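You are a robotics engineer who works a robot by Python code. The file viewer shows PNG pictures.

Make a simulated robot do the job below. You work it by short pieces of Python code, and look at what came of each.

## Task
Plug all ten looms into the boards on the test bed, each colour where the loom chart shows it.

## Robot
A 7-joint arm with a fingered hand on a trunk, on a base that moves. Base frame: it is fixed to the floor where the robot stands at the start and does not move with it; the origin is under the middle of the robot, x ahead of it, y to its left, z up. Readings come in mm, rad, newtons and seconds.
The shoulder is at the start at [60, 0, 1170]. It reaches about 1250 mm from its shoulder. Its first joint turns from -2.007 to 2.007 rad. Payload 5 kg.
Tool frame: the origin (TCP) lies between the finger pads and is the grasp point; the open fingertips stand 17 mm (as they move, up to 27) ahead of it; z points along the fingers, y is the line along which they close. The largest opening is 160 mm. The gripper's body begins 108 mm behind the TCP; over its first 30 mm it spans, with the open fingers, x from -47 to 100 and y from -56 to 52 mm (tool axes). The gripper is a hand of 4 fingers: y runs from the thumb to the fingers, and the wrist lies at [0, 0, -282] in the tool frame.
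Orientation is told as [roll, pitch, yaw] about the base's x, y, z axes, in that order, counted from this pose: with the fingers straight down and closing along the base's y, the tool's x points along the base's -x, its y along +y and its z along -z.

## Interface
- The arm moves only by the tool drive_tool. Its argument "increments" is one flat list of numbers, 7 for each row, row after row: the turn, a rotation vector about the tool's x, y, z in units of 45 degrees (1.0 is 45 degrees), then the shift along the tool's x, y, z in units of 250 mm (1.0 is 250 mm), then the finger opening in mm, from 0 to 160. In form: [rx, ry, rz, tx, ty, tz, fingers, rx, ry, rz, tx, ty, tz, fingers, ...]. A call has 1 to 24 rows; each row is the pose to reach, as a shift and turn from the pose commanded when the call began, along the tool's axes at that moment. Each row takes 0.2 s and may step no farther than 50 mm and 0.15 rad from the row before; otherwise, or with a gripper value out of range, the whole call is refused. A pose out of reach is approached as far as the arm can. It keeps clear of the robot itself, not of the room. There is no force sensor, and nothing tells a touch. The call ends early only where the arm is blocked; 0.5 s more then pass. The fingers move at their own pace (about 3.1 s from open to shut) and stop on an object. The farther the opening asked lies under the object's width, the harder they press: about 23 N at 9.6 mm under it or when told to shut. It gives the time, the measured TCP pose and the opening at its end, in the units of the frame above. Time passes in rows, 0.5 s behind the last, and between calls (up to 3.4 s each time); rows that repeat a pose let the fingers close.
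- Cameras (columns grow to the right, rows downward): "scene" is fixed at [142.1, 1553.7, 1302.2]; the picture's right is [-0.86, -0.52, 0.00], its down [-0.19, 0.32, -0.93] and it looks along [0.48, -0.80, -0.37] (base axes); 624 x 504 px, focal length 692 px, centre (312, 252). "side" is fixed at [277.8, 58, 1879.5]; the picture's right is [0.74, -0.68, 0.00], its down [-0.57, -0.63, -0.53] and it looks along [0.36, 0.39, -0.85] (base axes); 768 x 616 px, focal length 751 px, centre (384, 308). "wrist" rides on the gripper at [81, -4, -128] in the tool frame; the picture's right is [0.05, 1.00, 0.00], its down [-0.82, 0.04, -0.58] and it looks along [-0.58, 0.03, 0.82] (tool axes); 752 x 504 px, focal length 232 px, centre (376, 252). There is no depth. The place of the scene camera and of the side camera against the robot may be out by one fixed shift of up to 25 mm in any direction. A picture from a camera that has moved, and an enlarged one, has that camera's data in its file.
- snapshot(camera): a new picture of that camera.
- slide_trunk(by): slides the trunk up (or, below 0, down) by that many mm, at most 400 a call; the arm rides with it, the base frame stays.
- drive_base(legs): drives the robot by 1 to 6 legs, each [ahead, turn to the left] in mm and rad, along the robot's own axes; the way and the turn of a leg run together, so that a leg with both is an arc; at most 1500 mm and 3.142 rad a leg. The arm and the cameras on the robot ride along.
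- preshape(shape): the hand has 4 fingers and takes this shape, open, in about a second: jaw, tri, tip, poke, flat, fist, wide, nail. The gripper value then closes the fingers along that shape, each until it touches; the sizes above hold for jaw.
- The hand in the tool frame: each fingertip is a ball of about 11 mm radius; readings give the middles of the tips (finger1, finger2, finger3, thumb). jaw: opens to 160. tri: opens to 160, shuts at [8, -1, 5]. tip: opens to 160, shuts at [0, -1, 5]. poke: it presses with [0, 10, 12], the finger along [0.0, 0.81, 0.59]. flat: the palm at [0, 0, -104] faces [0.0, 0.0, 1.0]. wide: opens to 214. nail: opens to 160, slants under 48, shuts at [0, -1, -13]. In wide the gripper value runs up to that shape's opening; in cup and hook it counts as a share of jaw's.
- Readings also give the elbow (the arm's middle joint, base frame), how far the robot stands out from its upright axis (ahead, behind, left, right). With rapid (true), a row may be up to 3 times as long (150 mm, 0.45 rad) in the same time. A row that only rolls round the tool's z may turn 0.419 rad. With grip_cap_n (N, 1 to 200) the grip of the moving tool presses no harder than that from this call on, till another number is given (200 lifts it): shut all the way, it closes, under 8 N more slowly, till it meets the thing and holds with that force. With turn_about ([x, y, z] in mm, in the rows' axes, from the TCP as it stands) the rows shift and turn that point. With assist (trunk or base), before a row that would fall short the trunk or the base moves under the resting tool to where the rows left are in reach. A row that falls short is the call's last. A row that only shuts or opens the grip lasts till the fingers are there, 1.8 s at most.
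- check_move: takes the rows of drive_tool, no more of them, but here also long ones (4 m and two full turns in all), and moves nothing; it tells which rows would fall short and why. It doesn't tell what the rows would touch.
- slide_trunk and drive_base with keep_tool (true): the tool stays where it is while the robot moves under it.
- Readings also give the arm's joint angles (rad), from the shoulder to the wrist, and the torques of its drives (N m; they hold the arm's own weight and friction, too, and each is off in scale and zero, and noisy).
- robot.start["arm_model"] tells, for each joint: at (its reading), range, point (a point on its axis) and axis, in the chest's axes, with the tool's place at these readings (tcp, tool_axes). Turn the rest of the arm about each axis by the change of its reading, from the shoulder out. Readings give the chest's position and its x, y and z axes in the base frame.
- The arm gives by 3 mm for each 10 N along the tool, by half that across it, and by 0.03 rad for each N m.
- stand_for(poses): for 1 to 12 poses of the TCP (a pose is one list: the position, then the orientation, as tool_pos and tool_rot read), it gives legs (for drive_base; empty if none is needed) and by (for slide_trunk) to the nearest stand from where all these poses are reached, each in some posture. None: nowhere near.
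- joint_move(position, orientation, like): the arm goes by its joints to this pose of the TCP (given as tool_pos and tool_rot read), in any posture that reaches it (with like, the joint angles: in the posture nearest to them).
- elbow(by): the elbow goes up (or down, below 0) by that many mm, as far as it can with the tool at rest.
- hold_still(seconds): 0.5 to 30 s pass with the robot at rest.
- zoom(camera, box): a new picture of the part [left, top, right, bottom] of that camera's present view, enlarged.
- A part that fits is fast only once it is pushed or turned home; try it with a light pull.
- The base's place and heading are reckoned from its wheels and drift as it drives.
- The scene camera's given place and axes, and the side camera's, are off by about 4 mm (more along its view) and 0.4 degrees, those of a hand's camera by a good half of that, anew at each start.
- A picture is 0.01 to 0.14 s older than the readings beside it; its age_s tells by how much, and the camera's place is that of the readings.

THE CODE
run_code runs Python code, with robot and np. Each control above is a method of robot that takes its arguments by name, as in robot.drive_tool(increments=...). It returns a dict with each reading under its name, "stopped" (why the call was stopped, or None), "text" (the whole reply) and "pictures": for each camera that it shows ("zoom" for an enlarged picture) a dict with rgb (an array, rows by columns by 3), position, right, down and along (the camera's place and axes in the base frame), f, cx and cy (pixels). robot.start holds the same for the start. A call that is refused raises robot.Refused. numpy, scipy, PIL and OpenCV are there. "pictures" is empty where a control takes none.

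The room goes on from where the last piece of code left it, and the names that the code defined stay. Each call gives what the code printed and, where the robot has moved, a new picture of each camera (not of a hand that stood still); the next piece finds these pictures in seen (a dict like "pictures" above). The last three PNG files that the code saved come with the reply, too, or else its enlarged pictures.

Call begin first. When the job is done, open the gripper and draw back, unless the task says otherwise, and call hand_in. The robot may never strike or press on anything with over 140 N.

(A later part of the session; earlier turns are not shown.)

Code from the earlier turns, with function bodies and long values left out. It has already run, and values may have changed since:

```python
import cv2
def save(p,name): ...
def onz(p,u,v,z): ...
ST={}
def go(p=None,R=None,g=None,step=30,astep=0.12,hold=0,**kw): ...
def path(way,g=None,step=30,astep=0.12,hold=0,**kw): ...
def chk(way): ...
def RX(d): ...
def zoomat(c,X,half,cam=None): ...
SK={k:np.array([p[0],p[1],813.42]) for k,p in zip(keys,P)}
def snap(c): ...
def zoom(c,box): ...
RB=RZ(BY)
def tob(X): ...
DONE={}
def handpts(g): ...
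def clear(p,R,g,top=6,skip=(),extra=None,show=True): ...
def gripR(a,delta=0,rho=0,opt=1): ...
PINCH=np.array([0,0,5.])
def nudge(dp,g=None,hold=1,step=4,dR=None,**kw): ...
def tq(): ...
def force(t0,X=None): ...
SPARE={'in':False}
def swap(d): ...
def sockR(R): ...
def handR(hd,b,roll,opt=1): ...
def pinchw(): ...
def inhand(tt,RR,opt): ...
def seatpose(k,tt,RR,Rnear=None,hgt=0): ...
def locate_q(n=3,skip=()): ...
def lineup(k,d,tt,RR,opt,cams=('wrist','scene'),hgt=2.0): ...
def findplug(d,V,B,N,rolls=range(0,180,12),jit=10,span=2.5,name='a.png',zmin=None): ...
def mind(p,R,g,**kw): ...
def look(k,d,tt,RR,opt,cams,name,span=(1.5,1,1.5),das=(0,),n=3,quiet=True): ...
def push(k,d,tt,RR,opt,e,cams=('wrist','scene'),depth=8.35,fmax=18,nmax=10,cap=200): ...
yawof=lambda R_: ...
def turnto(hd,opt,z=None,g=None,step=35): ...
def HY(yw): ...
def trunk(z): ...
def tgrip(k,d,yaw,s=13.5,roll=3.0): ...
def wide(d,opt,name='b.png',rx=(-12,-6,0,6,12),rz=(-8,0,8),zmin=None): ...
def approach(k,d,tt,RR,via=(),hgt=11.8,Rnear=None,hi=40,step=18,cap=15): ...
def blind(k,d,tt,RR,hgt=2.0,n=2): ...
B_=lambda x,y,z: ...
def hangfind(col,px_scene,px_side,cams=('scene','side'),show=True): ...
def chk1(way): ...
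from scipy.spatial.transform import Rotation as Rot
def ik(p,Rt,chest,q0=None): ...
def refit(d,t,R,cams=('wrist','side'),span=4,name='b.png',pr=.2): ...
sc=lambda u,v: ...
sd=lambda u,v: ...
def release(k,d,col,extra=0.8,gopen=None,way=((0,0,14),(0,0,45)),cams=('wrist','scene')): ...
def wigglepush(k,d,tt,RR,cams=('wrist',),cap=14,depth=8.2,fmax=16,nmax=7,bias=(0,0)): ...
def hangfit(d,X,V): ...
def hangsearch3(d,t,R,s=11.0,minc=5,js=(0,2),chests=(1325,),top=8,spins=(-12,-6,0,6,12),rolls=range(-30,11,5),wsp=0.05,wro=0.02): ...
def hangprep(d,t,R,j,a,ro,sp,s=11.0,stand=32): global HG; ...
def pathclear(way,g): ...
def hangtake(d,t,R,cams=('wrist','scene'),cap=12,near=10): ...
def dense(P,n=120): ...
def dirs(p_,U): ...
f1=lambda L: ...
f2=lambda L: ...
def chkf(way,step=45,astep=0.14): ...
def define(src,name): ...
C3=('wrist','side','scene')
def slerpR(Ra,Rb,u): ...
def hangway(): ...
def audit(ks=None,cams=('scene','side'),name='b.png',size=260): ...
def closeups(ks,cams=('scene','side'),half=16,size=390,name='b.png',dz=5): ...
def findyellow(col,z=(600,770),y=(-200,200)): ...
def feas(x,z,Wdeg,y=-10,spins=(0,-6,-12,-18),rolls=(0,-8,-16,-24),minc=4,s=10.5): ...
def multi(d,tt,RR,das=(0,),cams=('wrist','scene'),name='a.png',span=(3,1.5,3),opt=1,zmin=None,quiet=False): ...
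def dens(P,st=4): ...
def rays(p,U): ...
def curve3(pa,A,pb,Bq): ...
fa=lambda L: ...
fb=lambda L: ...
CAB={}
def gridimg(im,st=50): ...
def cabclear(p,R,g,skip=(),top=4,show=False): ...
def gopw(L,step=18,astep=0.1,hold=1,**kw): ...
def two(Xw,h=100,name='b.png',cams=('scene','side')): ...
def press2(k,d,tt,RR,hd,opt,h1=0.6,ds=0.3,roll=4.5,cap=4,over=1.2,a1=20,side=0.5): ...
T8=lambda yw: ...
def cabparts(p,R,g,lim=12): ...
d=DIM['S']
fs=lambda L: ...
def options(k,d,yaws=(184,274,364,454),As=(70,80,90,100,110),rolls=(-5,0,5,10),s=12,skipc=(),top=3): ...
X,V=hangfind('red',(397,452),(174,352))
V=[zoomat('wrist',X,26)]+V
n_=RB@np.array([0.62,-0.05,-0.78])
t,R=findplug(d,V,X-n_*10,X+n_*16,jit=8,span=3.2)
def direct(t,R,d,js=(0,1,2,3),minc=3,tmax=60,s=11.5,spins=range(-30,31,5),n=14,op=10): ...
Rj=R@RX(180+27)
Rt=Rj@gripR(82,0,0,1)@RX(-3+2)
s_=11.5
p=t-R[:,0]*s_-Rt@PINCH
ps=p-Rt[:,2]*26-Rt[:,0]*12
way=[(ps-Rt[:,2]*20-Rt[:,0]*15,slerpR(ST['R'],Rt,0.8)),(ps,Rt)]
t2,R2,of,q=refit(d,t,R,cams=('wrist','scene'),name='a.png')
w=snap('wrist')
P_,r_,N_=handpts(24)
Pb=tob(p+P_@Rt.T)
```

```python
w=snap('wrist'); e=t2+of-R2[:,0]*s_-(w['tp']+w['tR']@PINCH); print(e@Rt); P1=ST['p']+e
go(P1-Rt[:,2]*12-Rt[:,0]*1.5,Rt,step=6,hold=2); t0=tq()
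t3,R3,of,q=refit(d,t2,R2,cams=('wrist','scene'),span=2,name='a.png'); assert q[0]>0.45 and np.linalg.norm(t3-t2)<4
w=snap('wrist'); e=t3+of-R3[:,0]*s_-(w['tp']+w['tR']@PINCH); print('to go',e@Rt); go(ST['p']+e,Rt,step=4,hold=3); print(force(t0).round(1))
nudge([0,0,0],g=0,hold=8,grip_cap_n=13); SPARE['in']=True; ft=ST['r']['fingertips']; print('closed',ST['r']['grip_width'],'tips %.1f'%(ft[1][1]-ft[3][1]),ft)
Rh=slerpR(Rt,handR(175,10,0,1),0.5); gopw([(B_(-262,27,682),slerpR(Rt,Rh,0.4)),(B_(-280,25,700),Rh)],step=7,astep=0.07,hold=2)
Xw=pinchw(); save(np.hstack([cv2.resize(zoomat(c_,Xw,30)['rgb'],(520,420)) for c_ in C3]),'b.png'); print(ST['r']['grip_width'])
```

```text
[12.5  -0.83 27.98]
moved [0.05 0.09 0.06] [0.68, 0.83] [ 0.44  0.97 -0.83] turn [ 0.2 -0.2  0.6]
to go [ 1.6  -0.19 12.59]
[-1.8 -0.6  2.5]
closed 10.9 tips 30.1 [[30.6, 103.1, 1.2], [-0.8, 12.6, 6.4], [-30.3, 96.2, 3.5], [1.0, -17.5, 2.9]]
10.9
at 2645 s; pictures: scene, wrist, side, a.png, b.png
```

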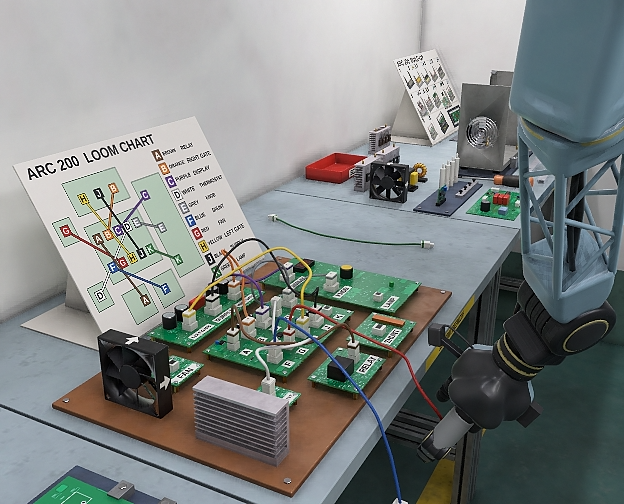

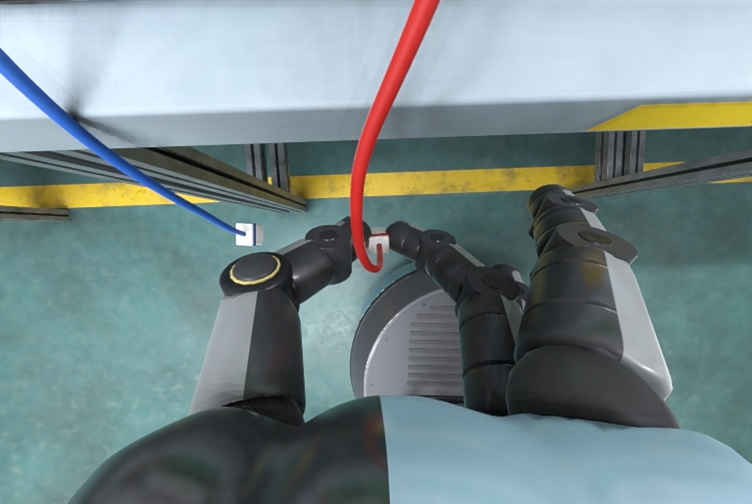

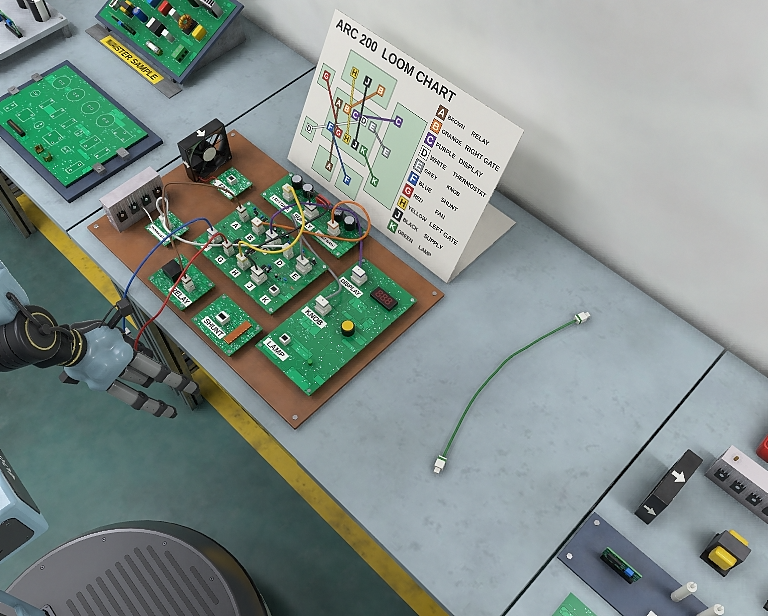

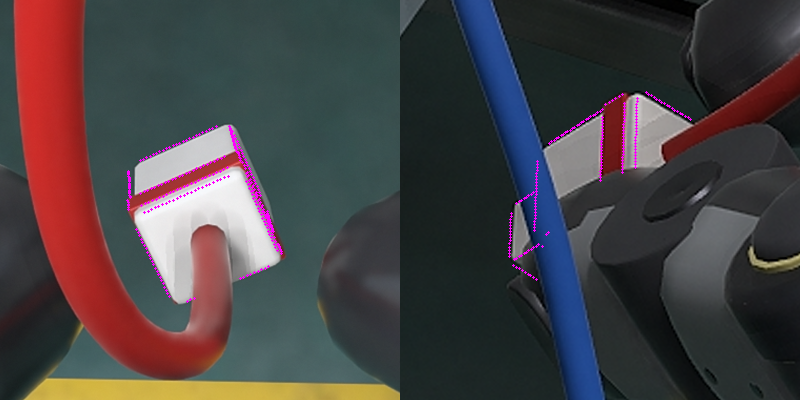

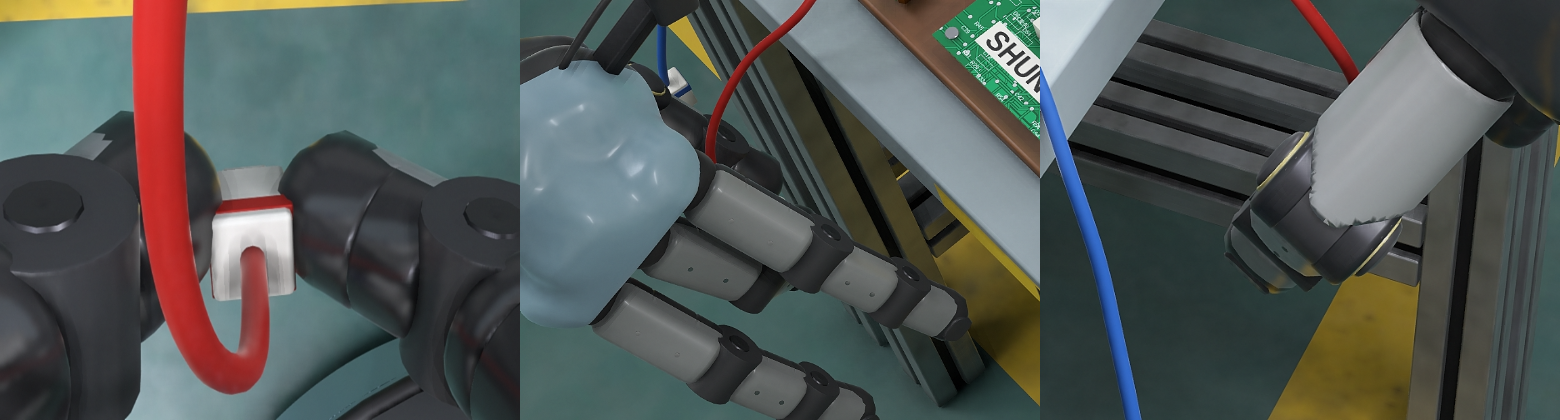

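```python
RR=(gripR(82,0,0,1)@RX(-3)).T; tt=PINCH+RR@[11.5,0,0]
Ra=ST['R'].copy(); Rv=HY(176)
way=[(B_(-297,20,770),slerpR(Ra,Rv,0.3)),(B_(-285,-15,838),slerpR(Ra,Rv,0.65)),(B_(-235,-105,890),Rv)]; print(chk1(way),pathclear(way,10))
path(way,step=16,astep=0.1,hold=1,g=4); print(ST['r']['grip_width'],ST['q'])
trunk(1180); trunk(980)
```

```text
every row is in reach (15.0, 'table', 'sp30')
10.8 [-0.42  0.81 -0.08  2.39 -0.38 -0.05  2.37]
trunk None 1180.5 [-0.23  0.45  0.13  2.45 -0.37  0.27  2.33]
trunk None 979.1 [-0.    0.03  0.35  2.35 -0.07  0.78  2.03]
at 2655 s; pictures: scene, wrist, side
```

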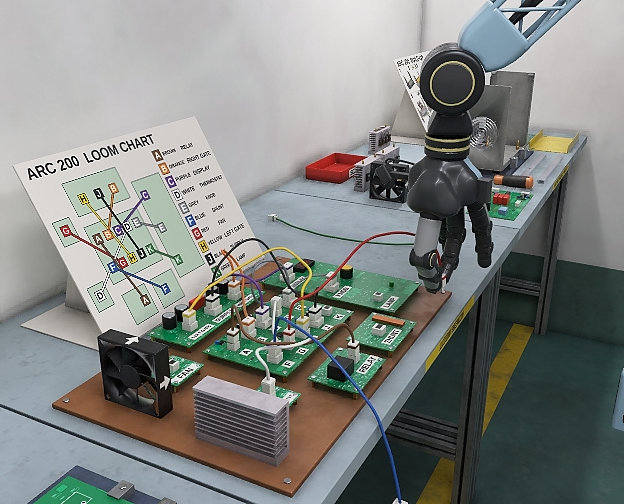

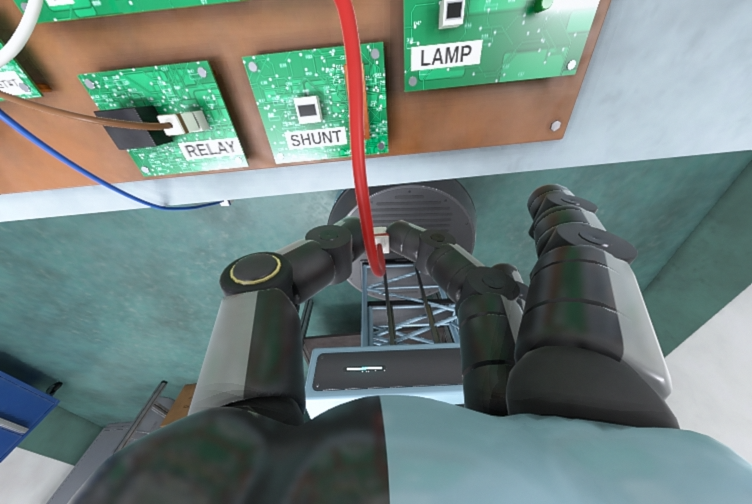

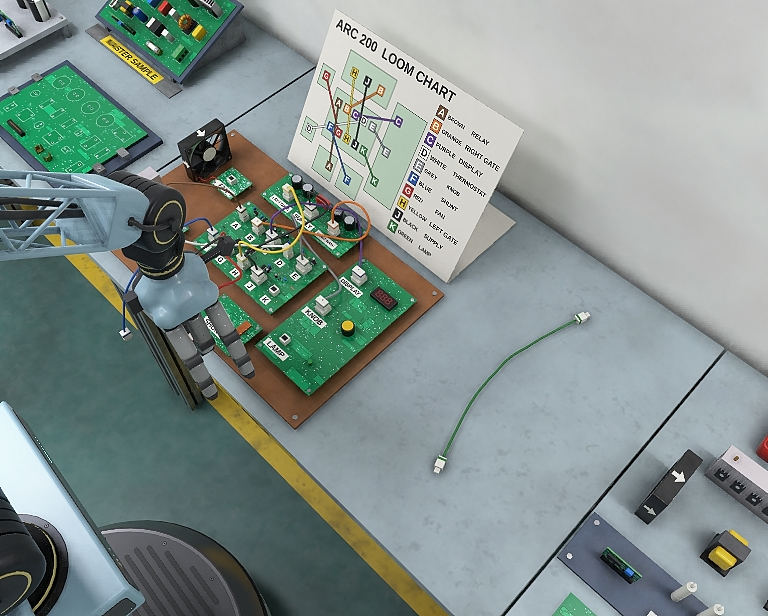

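```python
go(B_(-170,-130,895),HY(205),step=16,astep=0.1); go(B_(-135,-150,880),HY(244),step=14,astep=0.1,hold=2); locate_q()
multi(d,tt,RR,das=(-10,-5,0,5),cams=('wrist','scene'),name=None,span=(3,2.5,3),opt=1,quiet=True)
tt,RR=wide(d,1,'b.png',rx=(-6,0,6),rz=(-6,0,6)); print(ST['r']['grip_width'],inhand(tt,RR,1))
```

```text
[(-2.0, [0.86, 0.37]), (-0.0, [0.74, 0.96]), (0.0, [0.74, 0.93]), (0.1, [0.75, 0.95]), (3.0, [0.6, 0.23])]
a 83 s 9.6 h -2.6 y [-0.06  0.99  0.11] [0.74, 0.96]
11.3 (np.float64(82.80569263866559), array([-9.59,  0.73, -2.63]))
at 2659 s; pictures: scene, wrist, side, b.png
```

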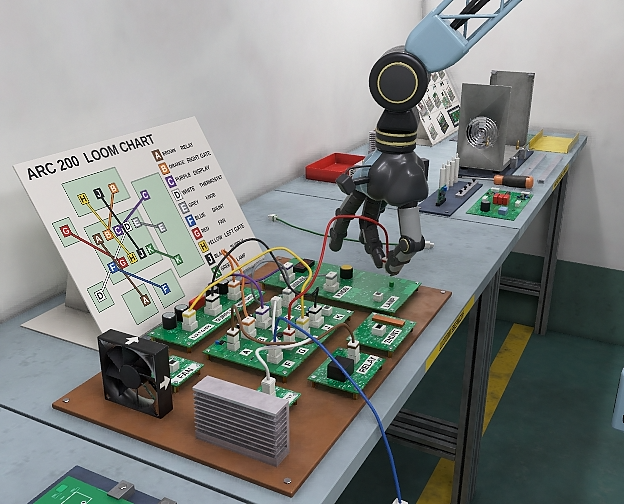

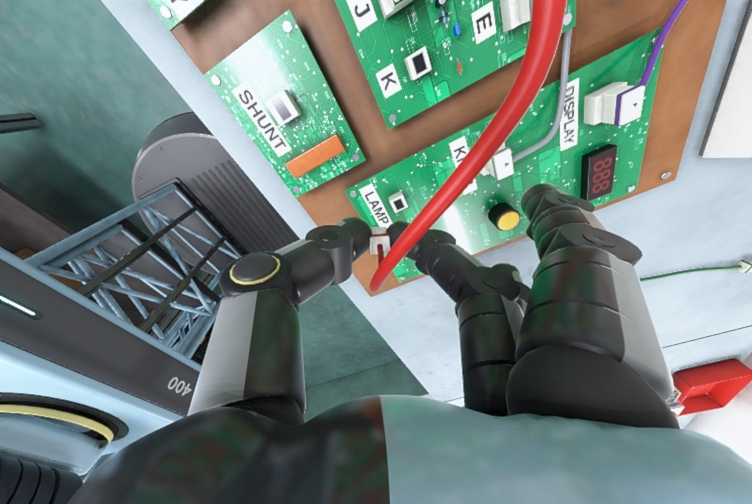

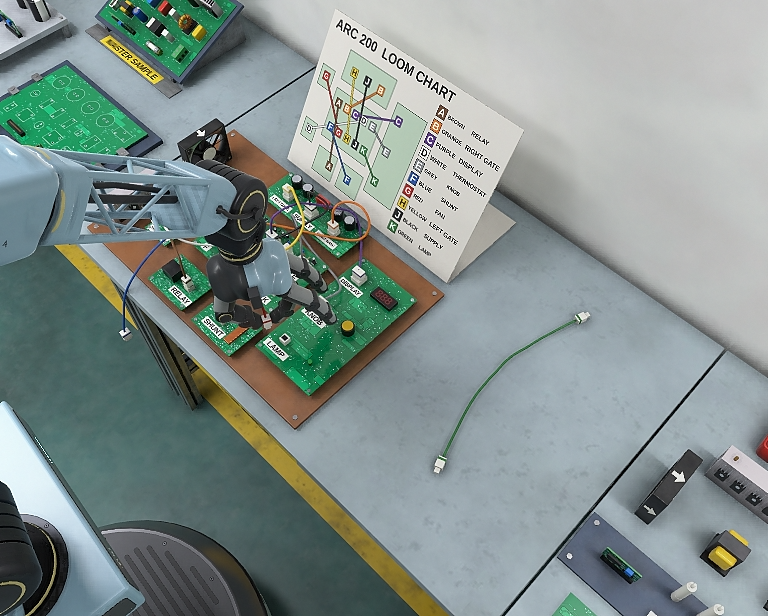

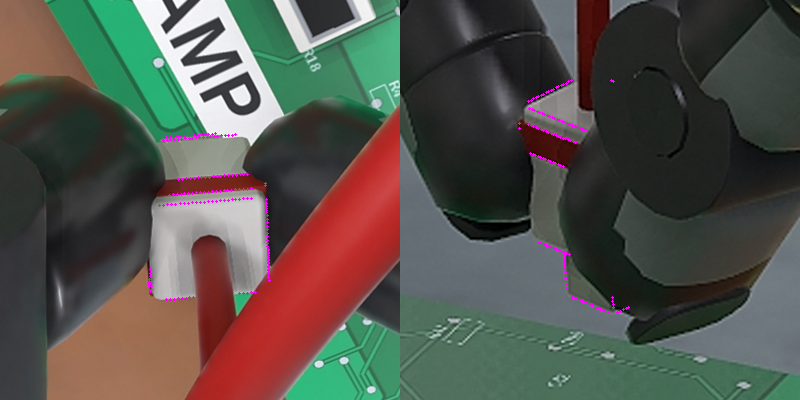

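```python
CAB['red']=CAB['red'][:10]
pe,Re=seatpose('LAMP',tt,RR,Rnear=HY(184),hgt=0); SPARE['in']=True; cabclear(pe,Re,11,show=True)
approach('LAMP',d,tt,RR,Rnear=HY(184),hgt=12,hi=28,cap=14,step=12)
e=blind('LAMP',d,tt,RR)
tt2,RR2,e2,rv=look('LAMP',d,tt,RR,1,('wrist','scene'),'a.png',span=(1,1,1))
```

```text
[(67.2, 'black', 'tprox', (-72, -37, 861)), (67.4, 'yellow', 'tprox', (-49, -56, 880)), (78.3, 'grey', 'ttip', (-24, -163, 826)), (129.4, 'white', 'tprox', (-2, -28, 826))]
seat clear [(4.5, 'dispb', 'tnail'), (6.6, 'dispb', 'fnail'), (19.2, 'bed', 'tnail'), (21.3, 'bed', 'fnail')]
blind True [-1.86 -0.41  4.16] [ 0.2  0.3 -0.1]
blind True [0.14 0.59 2.01] [ 0.2  0.3 -0. ]
blind True [-0.38 -0.84  2.12] [ 0.3  0.3 -0.1]
nose [-0.56 -0.68  1.34] turn [ 0.4  0.4 -0.8] [0.7, 0.85] a 83 s 10.4 h -2.7 g 10.2 fix 1
at 2663 s; pictures: scene, wrist, side, a.png
```

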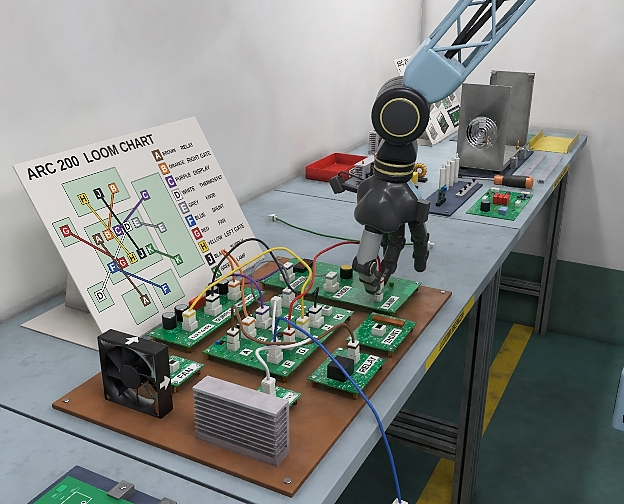

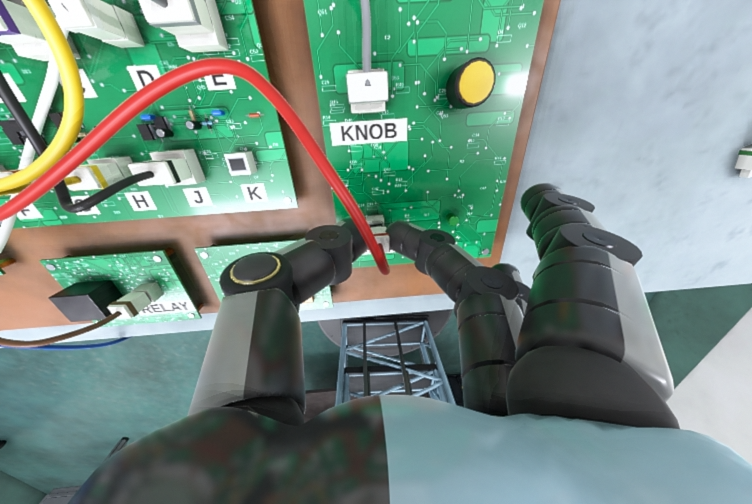

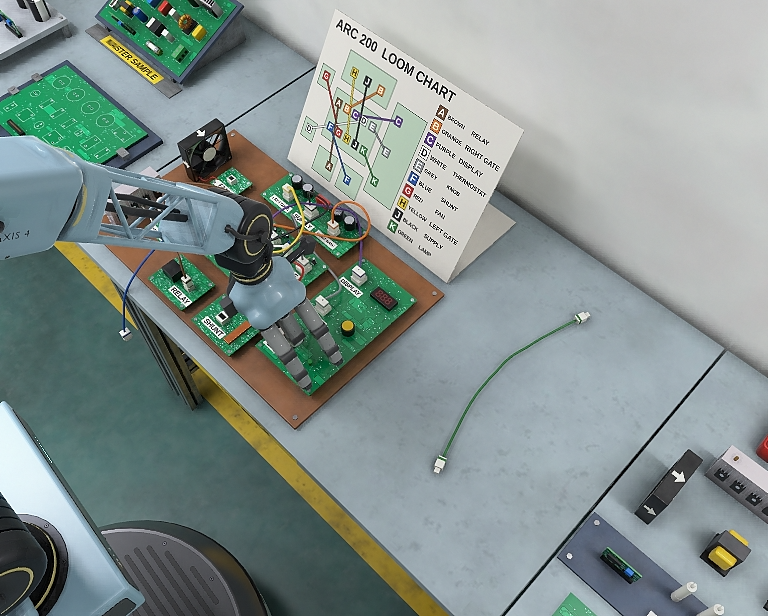

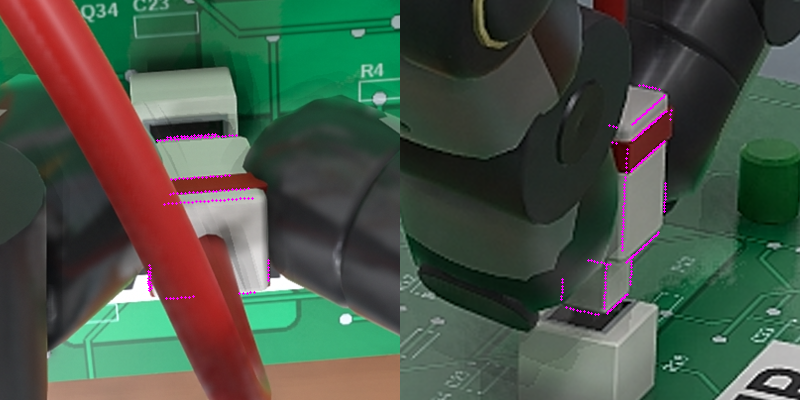

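```python
tt,RR,e=lineup('LAMP',d,tt2,RR2,1,cams=('wrist','scene'),hgt=1.5)
assert np.abs(e[:2]).max()<0.65
tt,RR,e=push('LAMP',d,tt,RR,1,e,cams=('wrist','scene'),depth=6.3,cap=18,fmax=12)
```

```text
nose [-0.57 -0.65  1.35] turn [ 0.4  0.5 -0.7] [0.7, 0.87] a 83 s 10.4 h -2.7 g 10.2 fix 1
nose [ 0.35 -0.67  1.2 ] turn [-2.1  0.7 -1. ] [0.67, 0.74] a 83 s 10.0 h -2.6 g 10.2 fix 1
nose [-0.37  0.47  2.22] turn [ 0.9  0.1 -0. ] [0.66, 0.81] a 82 s 10.4 h -2.8 g 10.2 fix 1
nose [-0.18  0.47  1.74] turn [1.3 0.2 0.1] [0.7, 0.83] a 82 s 10.3 h -2.7 g 10.2 fix 1
nose [0.13 0.46 1.29] turn [-0.3 -0.6  0.2] [0.65, 0.83] a 82 s 10.3 h -2.8 g 10.2 fix 1
nose [-0.87  1.62 -0.13] turn [ 3.5  1.2 -1. ] [0.28, 0.86] a 80 s 9.5 h -3.6 g 8.6 fix 1
    F [ 1.  1. -2.] cmd 3.0
at 2667 s; pictures: scene, wrist, side, a.png, b.png
```

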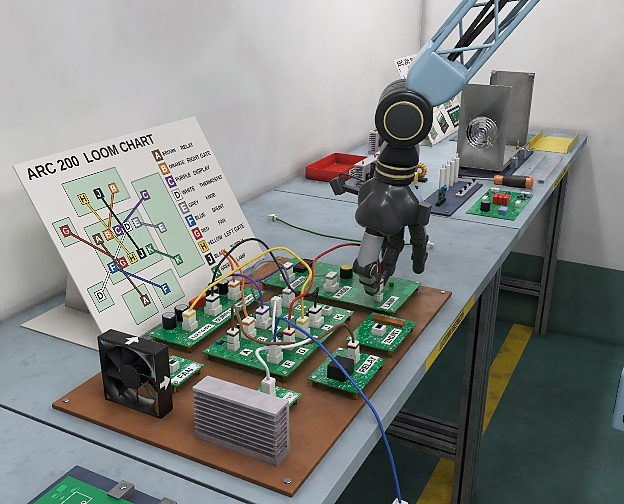

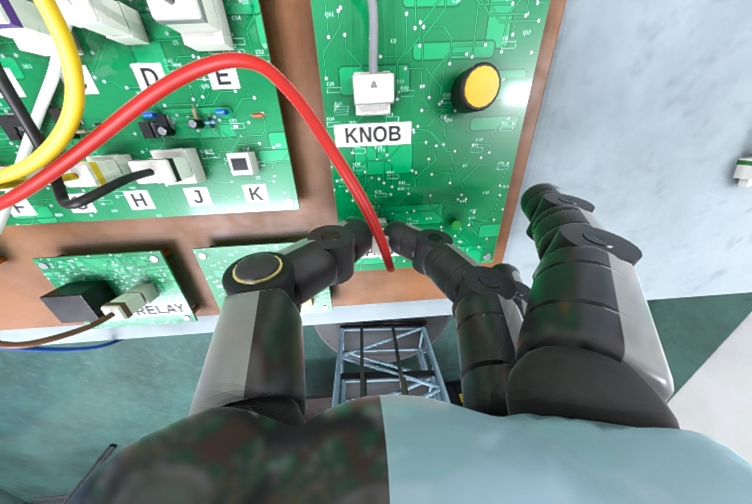

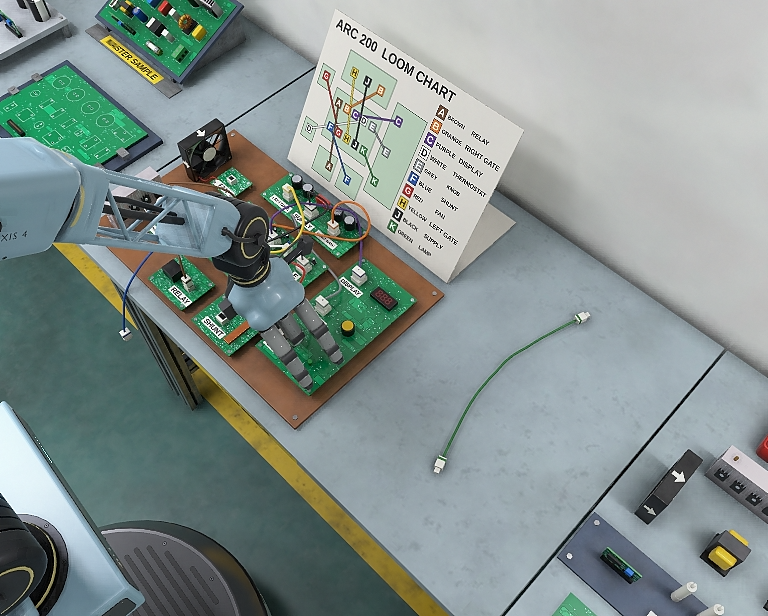

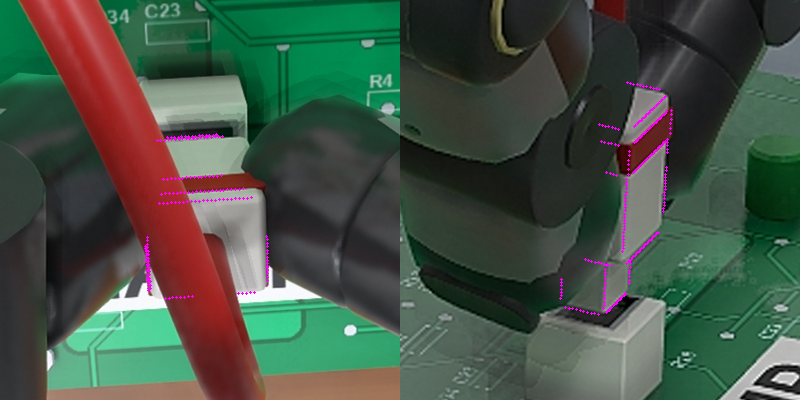

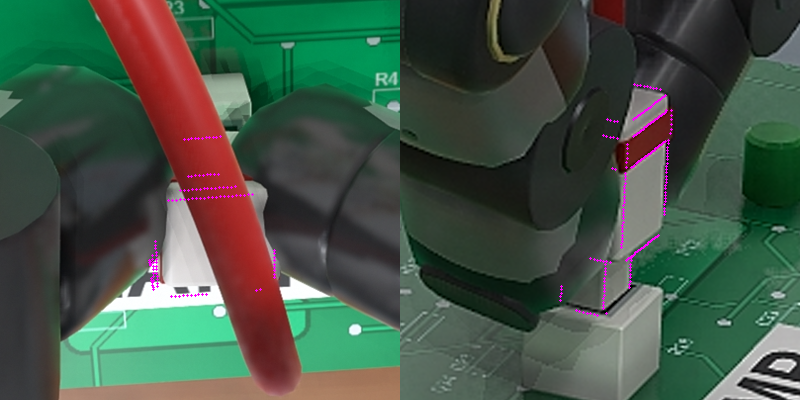

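```python
nudge([0,0,2.5],hold=2); locate_q(3,skip=('LAMP',)); a_,pin=inhand(tt2,RR2,1)
multi(d,tt2,RR2,das=(-12,-8,-4,0),cams=('wrist','scene'),name=None,span=(2,2,2),opt=1,quiet=True,zmin=813.5)
tt,RR=wide(d,1,'b.png',rx=(-6,0,6),rz=(-6,0,6),zmin=813.5)
t,R=ST['plug']; print((t+R[:,0]*d['l']-SK['LAMP'])@RB,np.degrees(Rot.from_matrix(R@sockR(R).T).as_rotvec()@RB).round(1),ST['r']['grip_width'])
```

```text
[(-3.2, [0.33, 0.42]), (-0.0, [0.45, 0.88]), (0.0, [0.4, 0.87]), (-0.0, [0.36, 0.88]), (3.6, [0.32, 0.52])]
a 82 s 9.8 h -3.0 y [-0.04  1.    0.01] [0.45, 0.88]
[ 0.09 -1.12  0.85] [-1.1 -0.2 -4.6] 8.2
at 2672 s; pictures: scene, wrist, side, b.png
```

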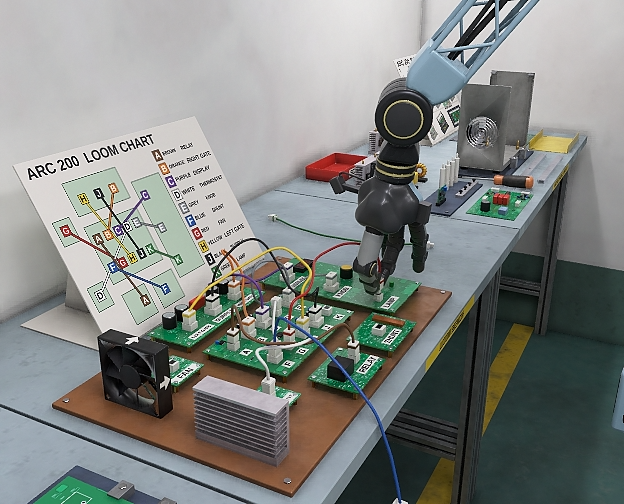

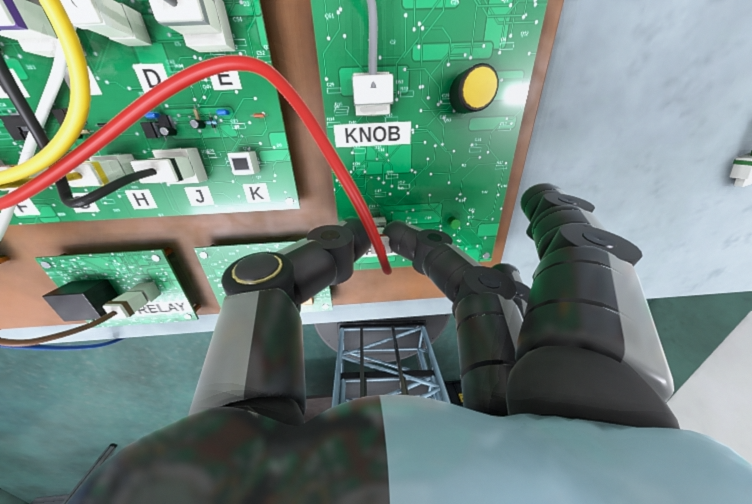

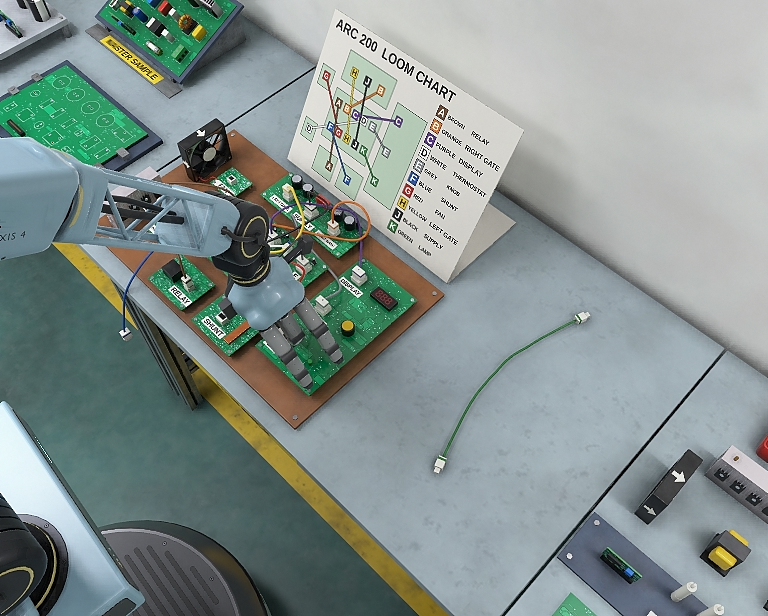

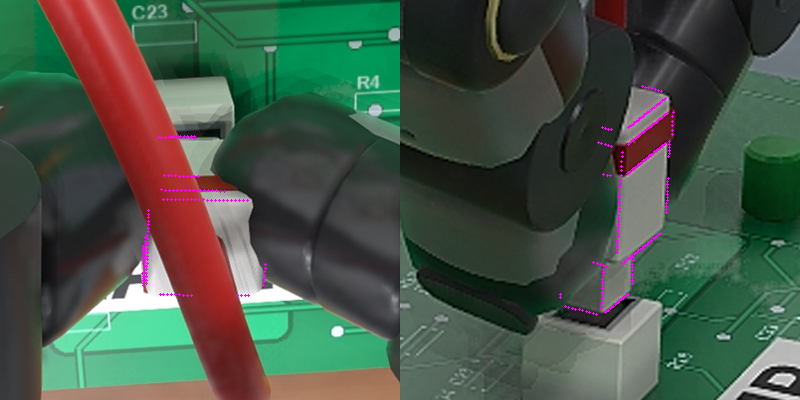

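```python
e=blind('LAMP',d,tt,RR,hgt=1.8,n=2)
tt,RR,e=wigglepush('LAMP',d,tt,RR,cams=('wrist','scene'),depth=6.3,fmax=12,cap=18,nmax=1)
```

```text
blind True [ 0.14 -1.08  0.8 ] [-1.1 -0.2 -4.6]
blind True [-0.64 -0.75  2.44] [-0.3  0.3 -0.5]
blind True [0.39 0.17 1.66] [-0.3  0.3 -0.5]
blind True [0.32 0.12 1.7 ] [-0.3  0.3 -0.5]
nose [-0.08 -0.17 -1.8 ] turn [-2.1  0.1  1.4] [0.65, 0.96] a 82 s 9.0 h -3.5 g 8.2 fix 1
   F [ 0. -2.  2.]
at 2680 s; pictures: scene, wrist, side, a.png
```

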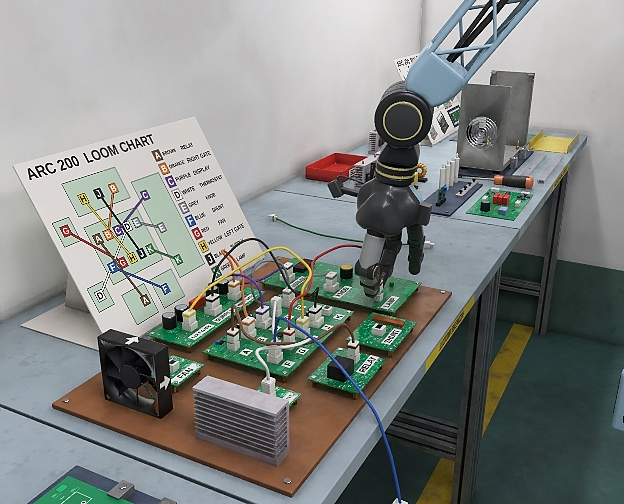

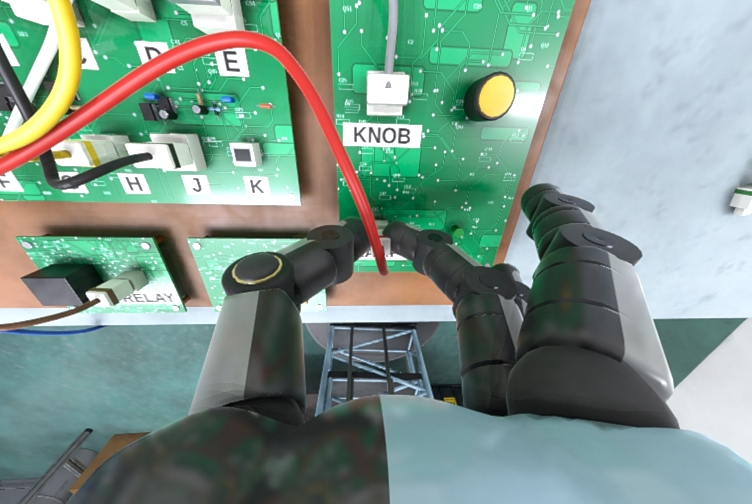

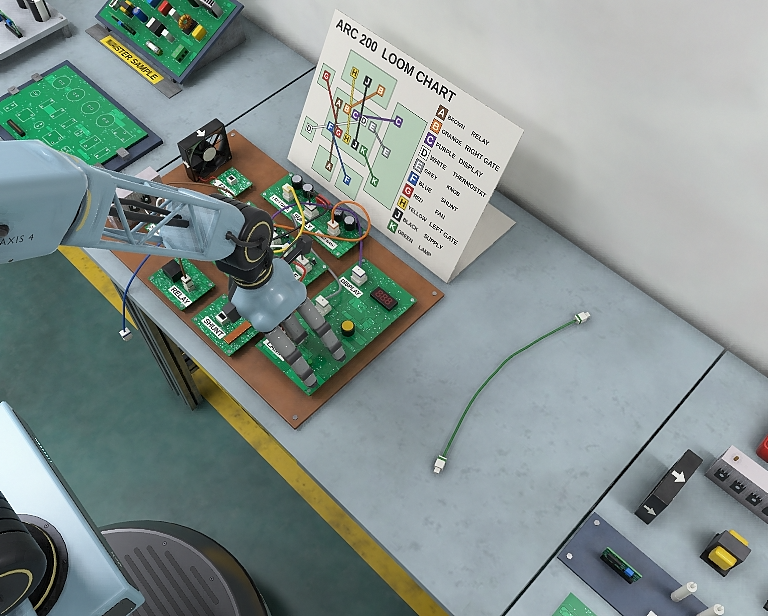

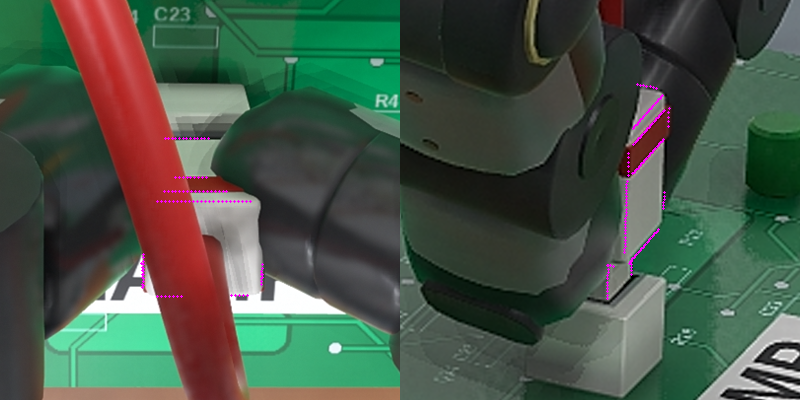

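```python
t0=ST['t0']
for i in range(4):
    tt,RR,e,rv=look('LAMP',d,tt,RR,1,('wrist','scene'),'a.png'); F=force(t0)@RB; print('   F',F.round(0))
    if e[2]<-6.3 or F[2]>12 or np.abs(rv).max()>9 or min(ST['fq'])<0.35: break
    t,R=ST['plug']; mid=(t-R[:,0]*6-SK['LAMP'])@RB; nudge(RB@[-mid[0]*0.4,-mid[1]*0.4,-2.6],step=2)
```

```text
nose [ 0.06 -0.66 -2.61] turn [-2.6  1.   1.1] [0.61, 0.89] a 81 s 8.4 h -3.5 g 8.7 fix 1
   F [ 0. -2.  6.]
nose [-0.11  0.13 -3.97] turn [-0.8 -0.6  2.2] [0.62, 0.87] a 83 s 8.5 h -3.5 g 8.5 fix 1
   F [ 1. -2.  9.]
nose [ 0.07 -0.87 -7.25] turn [-2.1 -0.3  0.8] [0.52, 0.89] a 83 s 8.6 h -3.5 g 8.6 fix 1
   F [ 1. -1.  8.]
at 2681 s; pictures: scene, wrist, side, a.png
```

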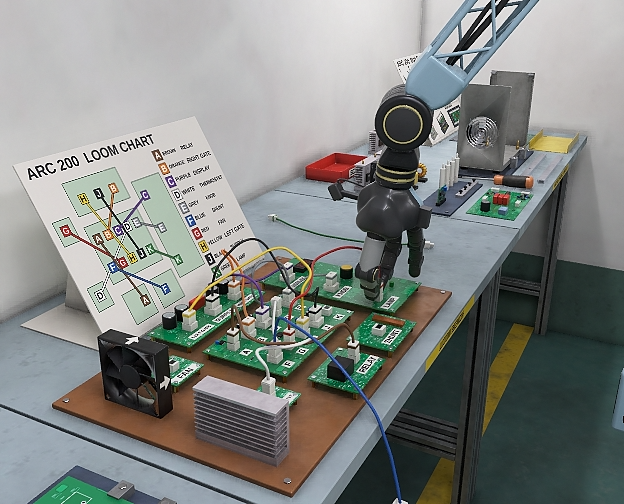

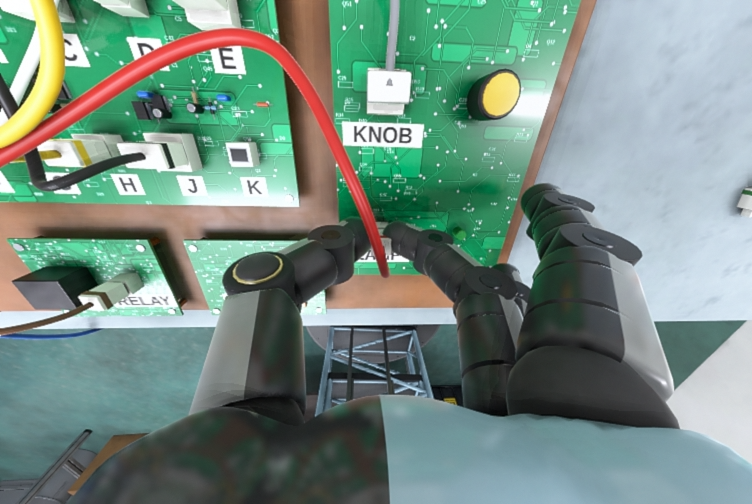

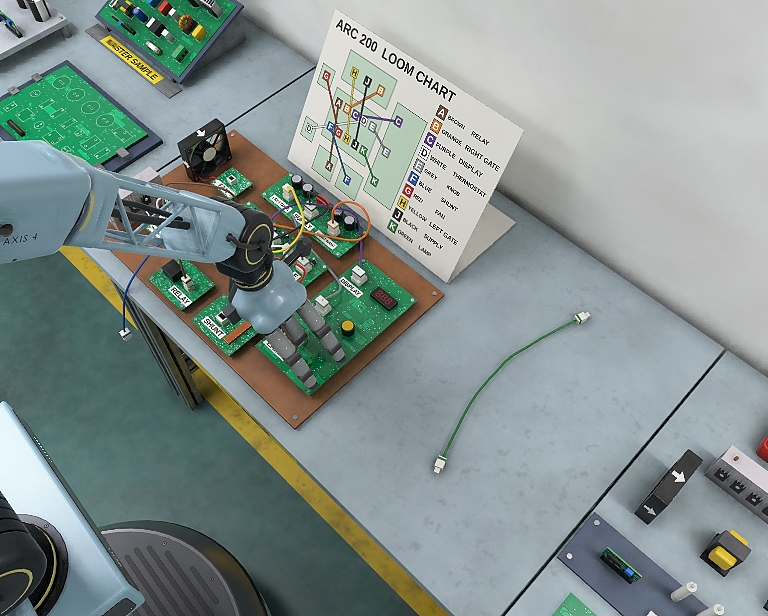

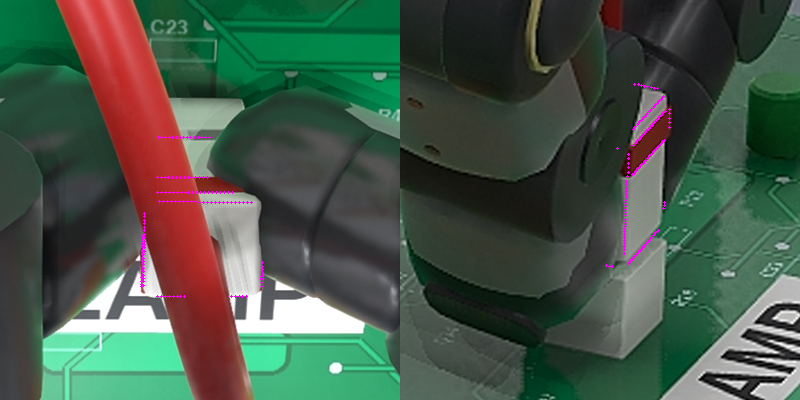

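```python
release('LAMP',d,'red',extra=0,way=((-3,0,14),(-20,-2,45)),cams=('wrist','scene')); DONE.pop('LAMP')
go(B_(-160,-200,960),HY(184),step=15); go(B_(-130,-290,990),HY(184),step=25,hold=1); print(ST['q'])
pa=zoomat('side',B_(-80,-60,860),130); pb=zoomat('scene',B_(-80,-60,860),130)
save(np.hstack([gridimg(pa['rgb']),np.vstack([gridimg(pb['rgb']),np.zeros((112,624,3),np.uint8)])]),'b.png')
```

```text
unload [ 0. -2.  5.]
LAMP shoulder [ 0.03 -0.32  0.81] turn [-1.1 -0.5  1.8] [0.66, 0.89]
[ 0.14  0.08  0.07  2.03 -0.05  1.02  1.44]
at 2690 s; pictures: scene, wrist, side, a.png, b.png
```

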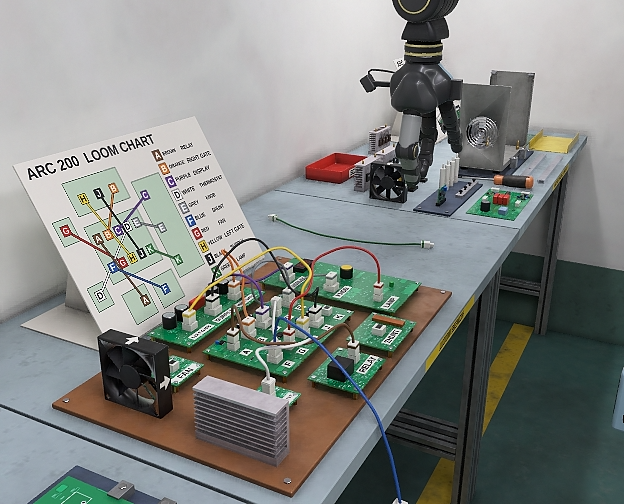

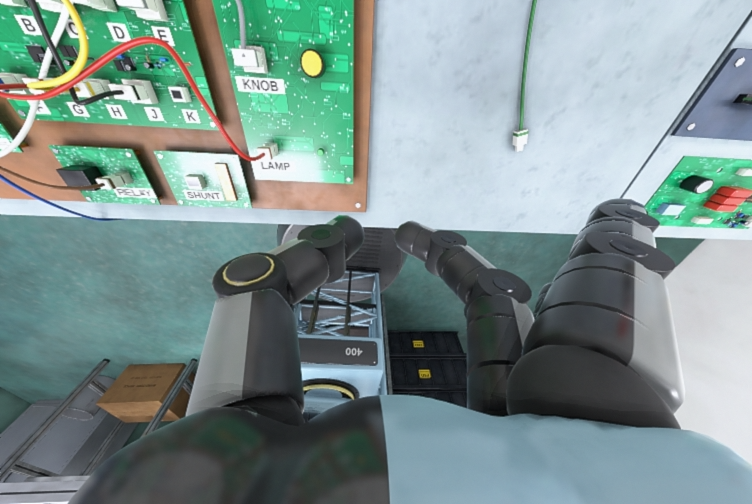

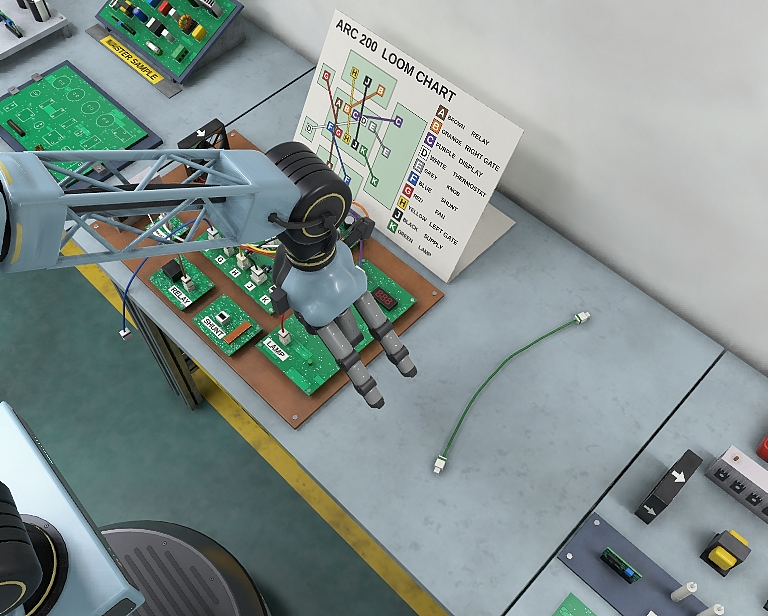

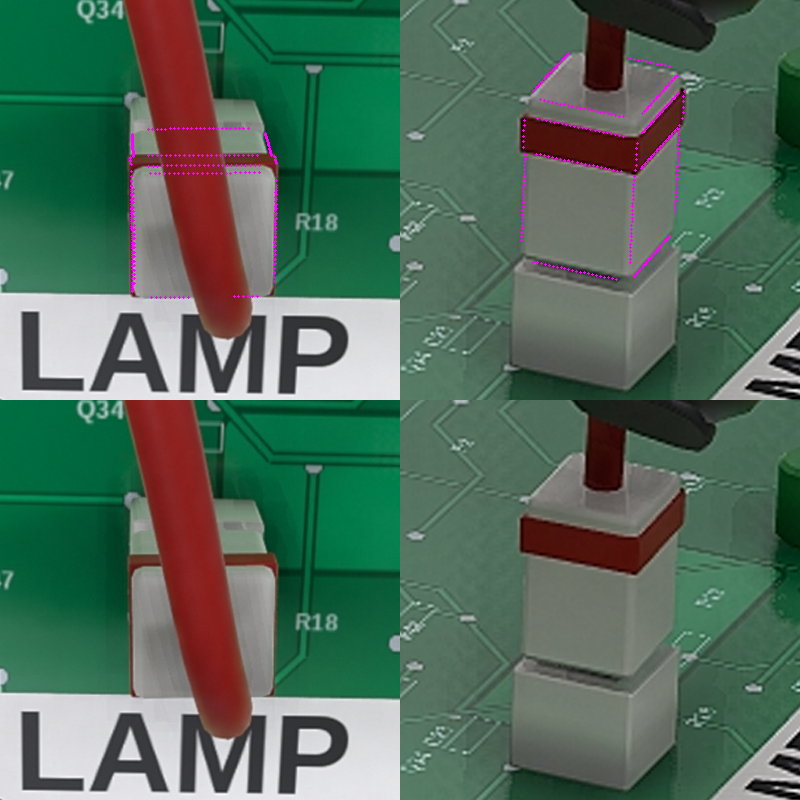

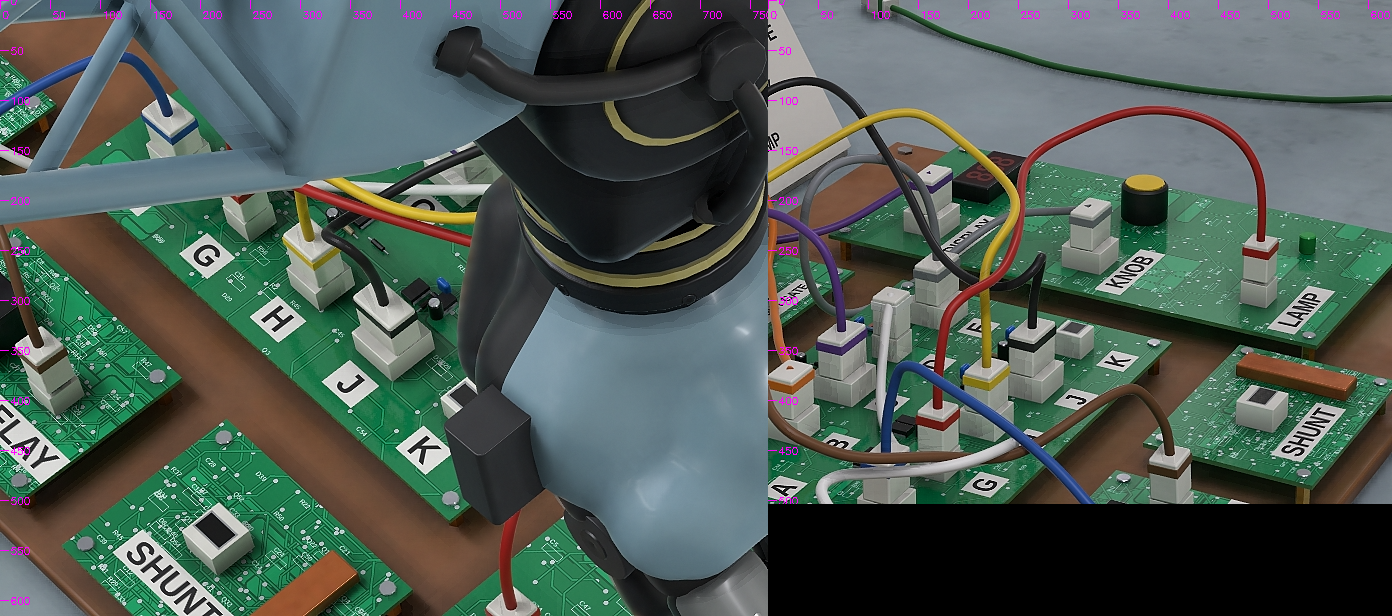

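```python
turnto(420,1); print(ST['q'])
dt=swap(d); p,Rt,t,Q=tgrip('LAMP',dt,450,13.8); SPARE['in']=False
way=[(p+RB@[0,-32,110],Rt),(p+RB@[0,-30,30],Rt),(p+RB@[0,-12,24],Rt),(p+RB@[0,0,22],Rt)]; s=chk(way); assert s.startswith('every'),s; print(pathclear(way,dt['W']+9))
path(way,g=dt['W']+9,step=14,hold=1); print(ST['q'])
```

```text
[ 0.33  0.11  0.24  2.   -0.01  1.06 -2.71]
(26.5, 'sLAMP', 'fnail')
[ 0.31  0.32  0.53  2.12 -0.22  0.81 -2.85]
at 2701 s; pictures: scene, wrist, side
```

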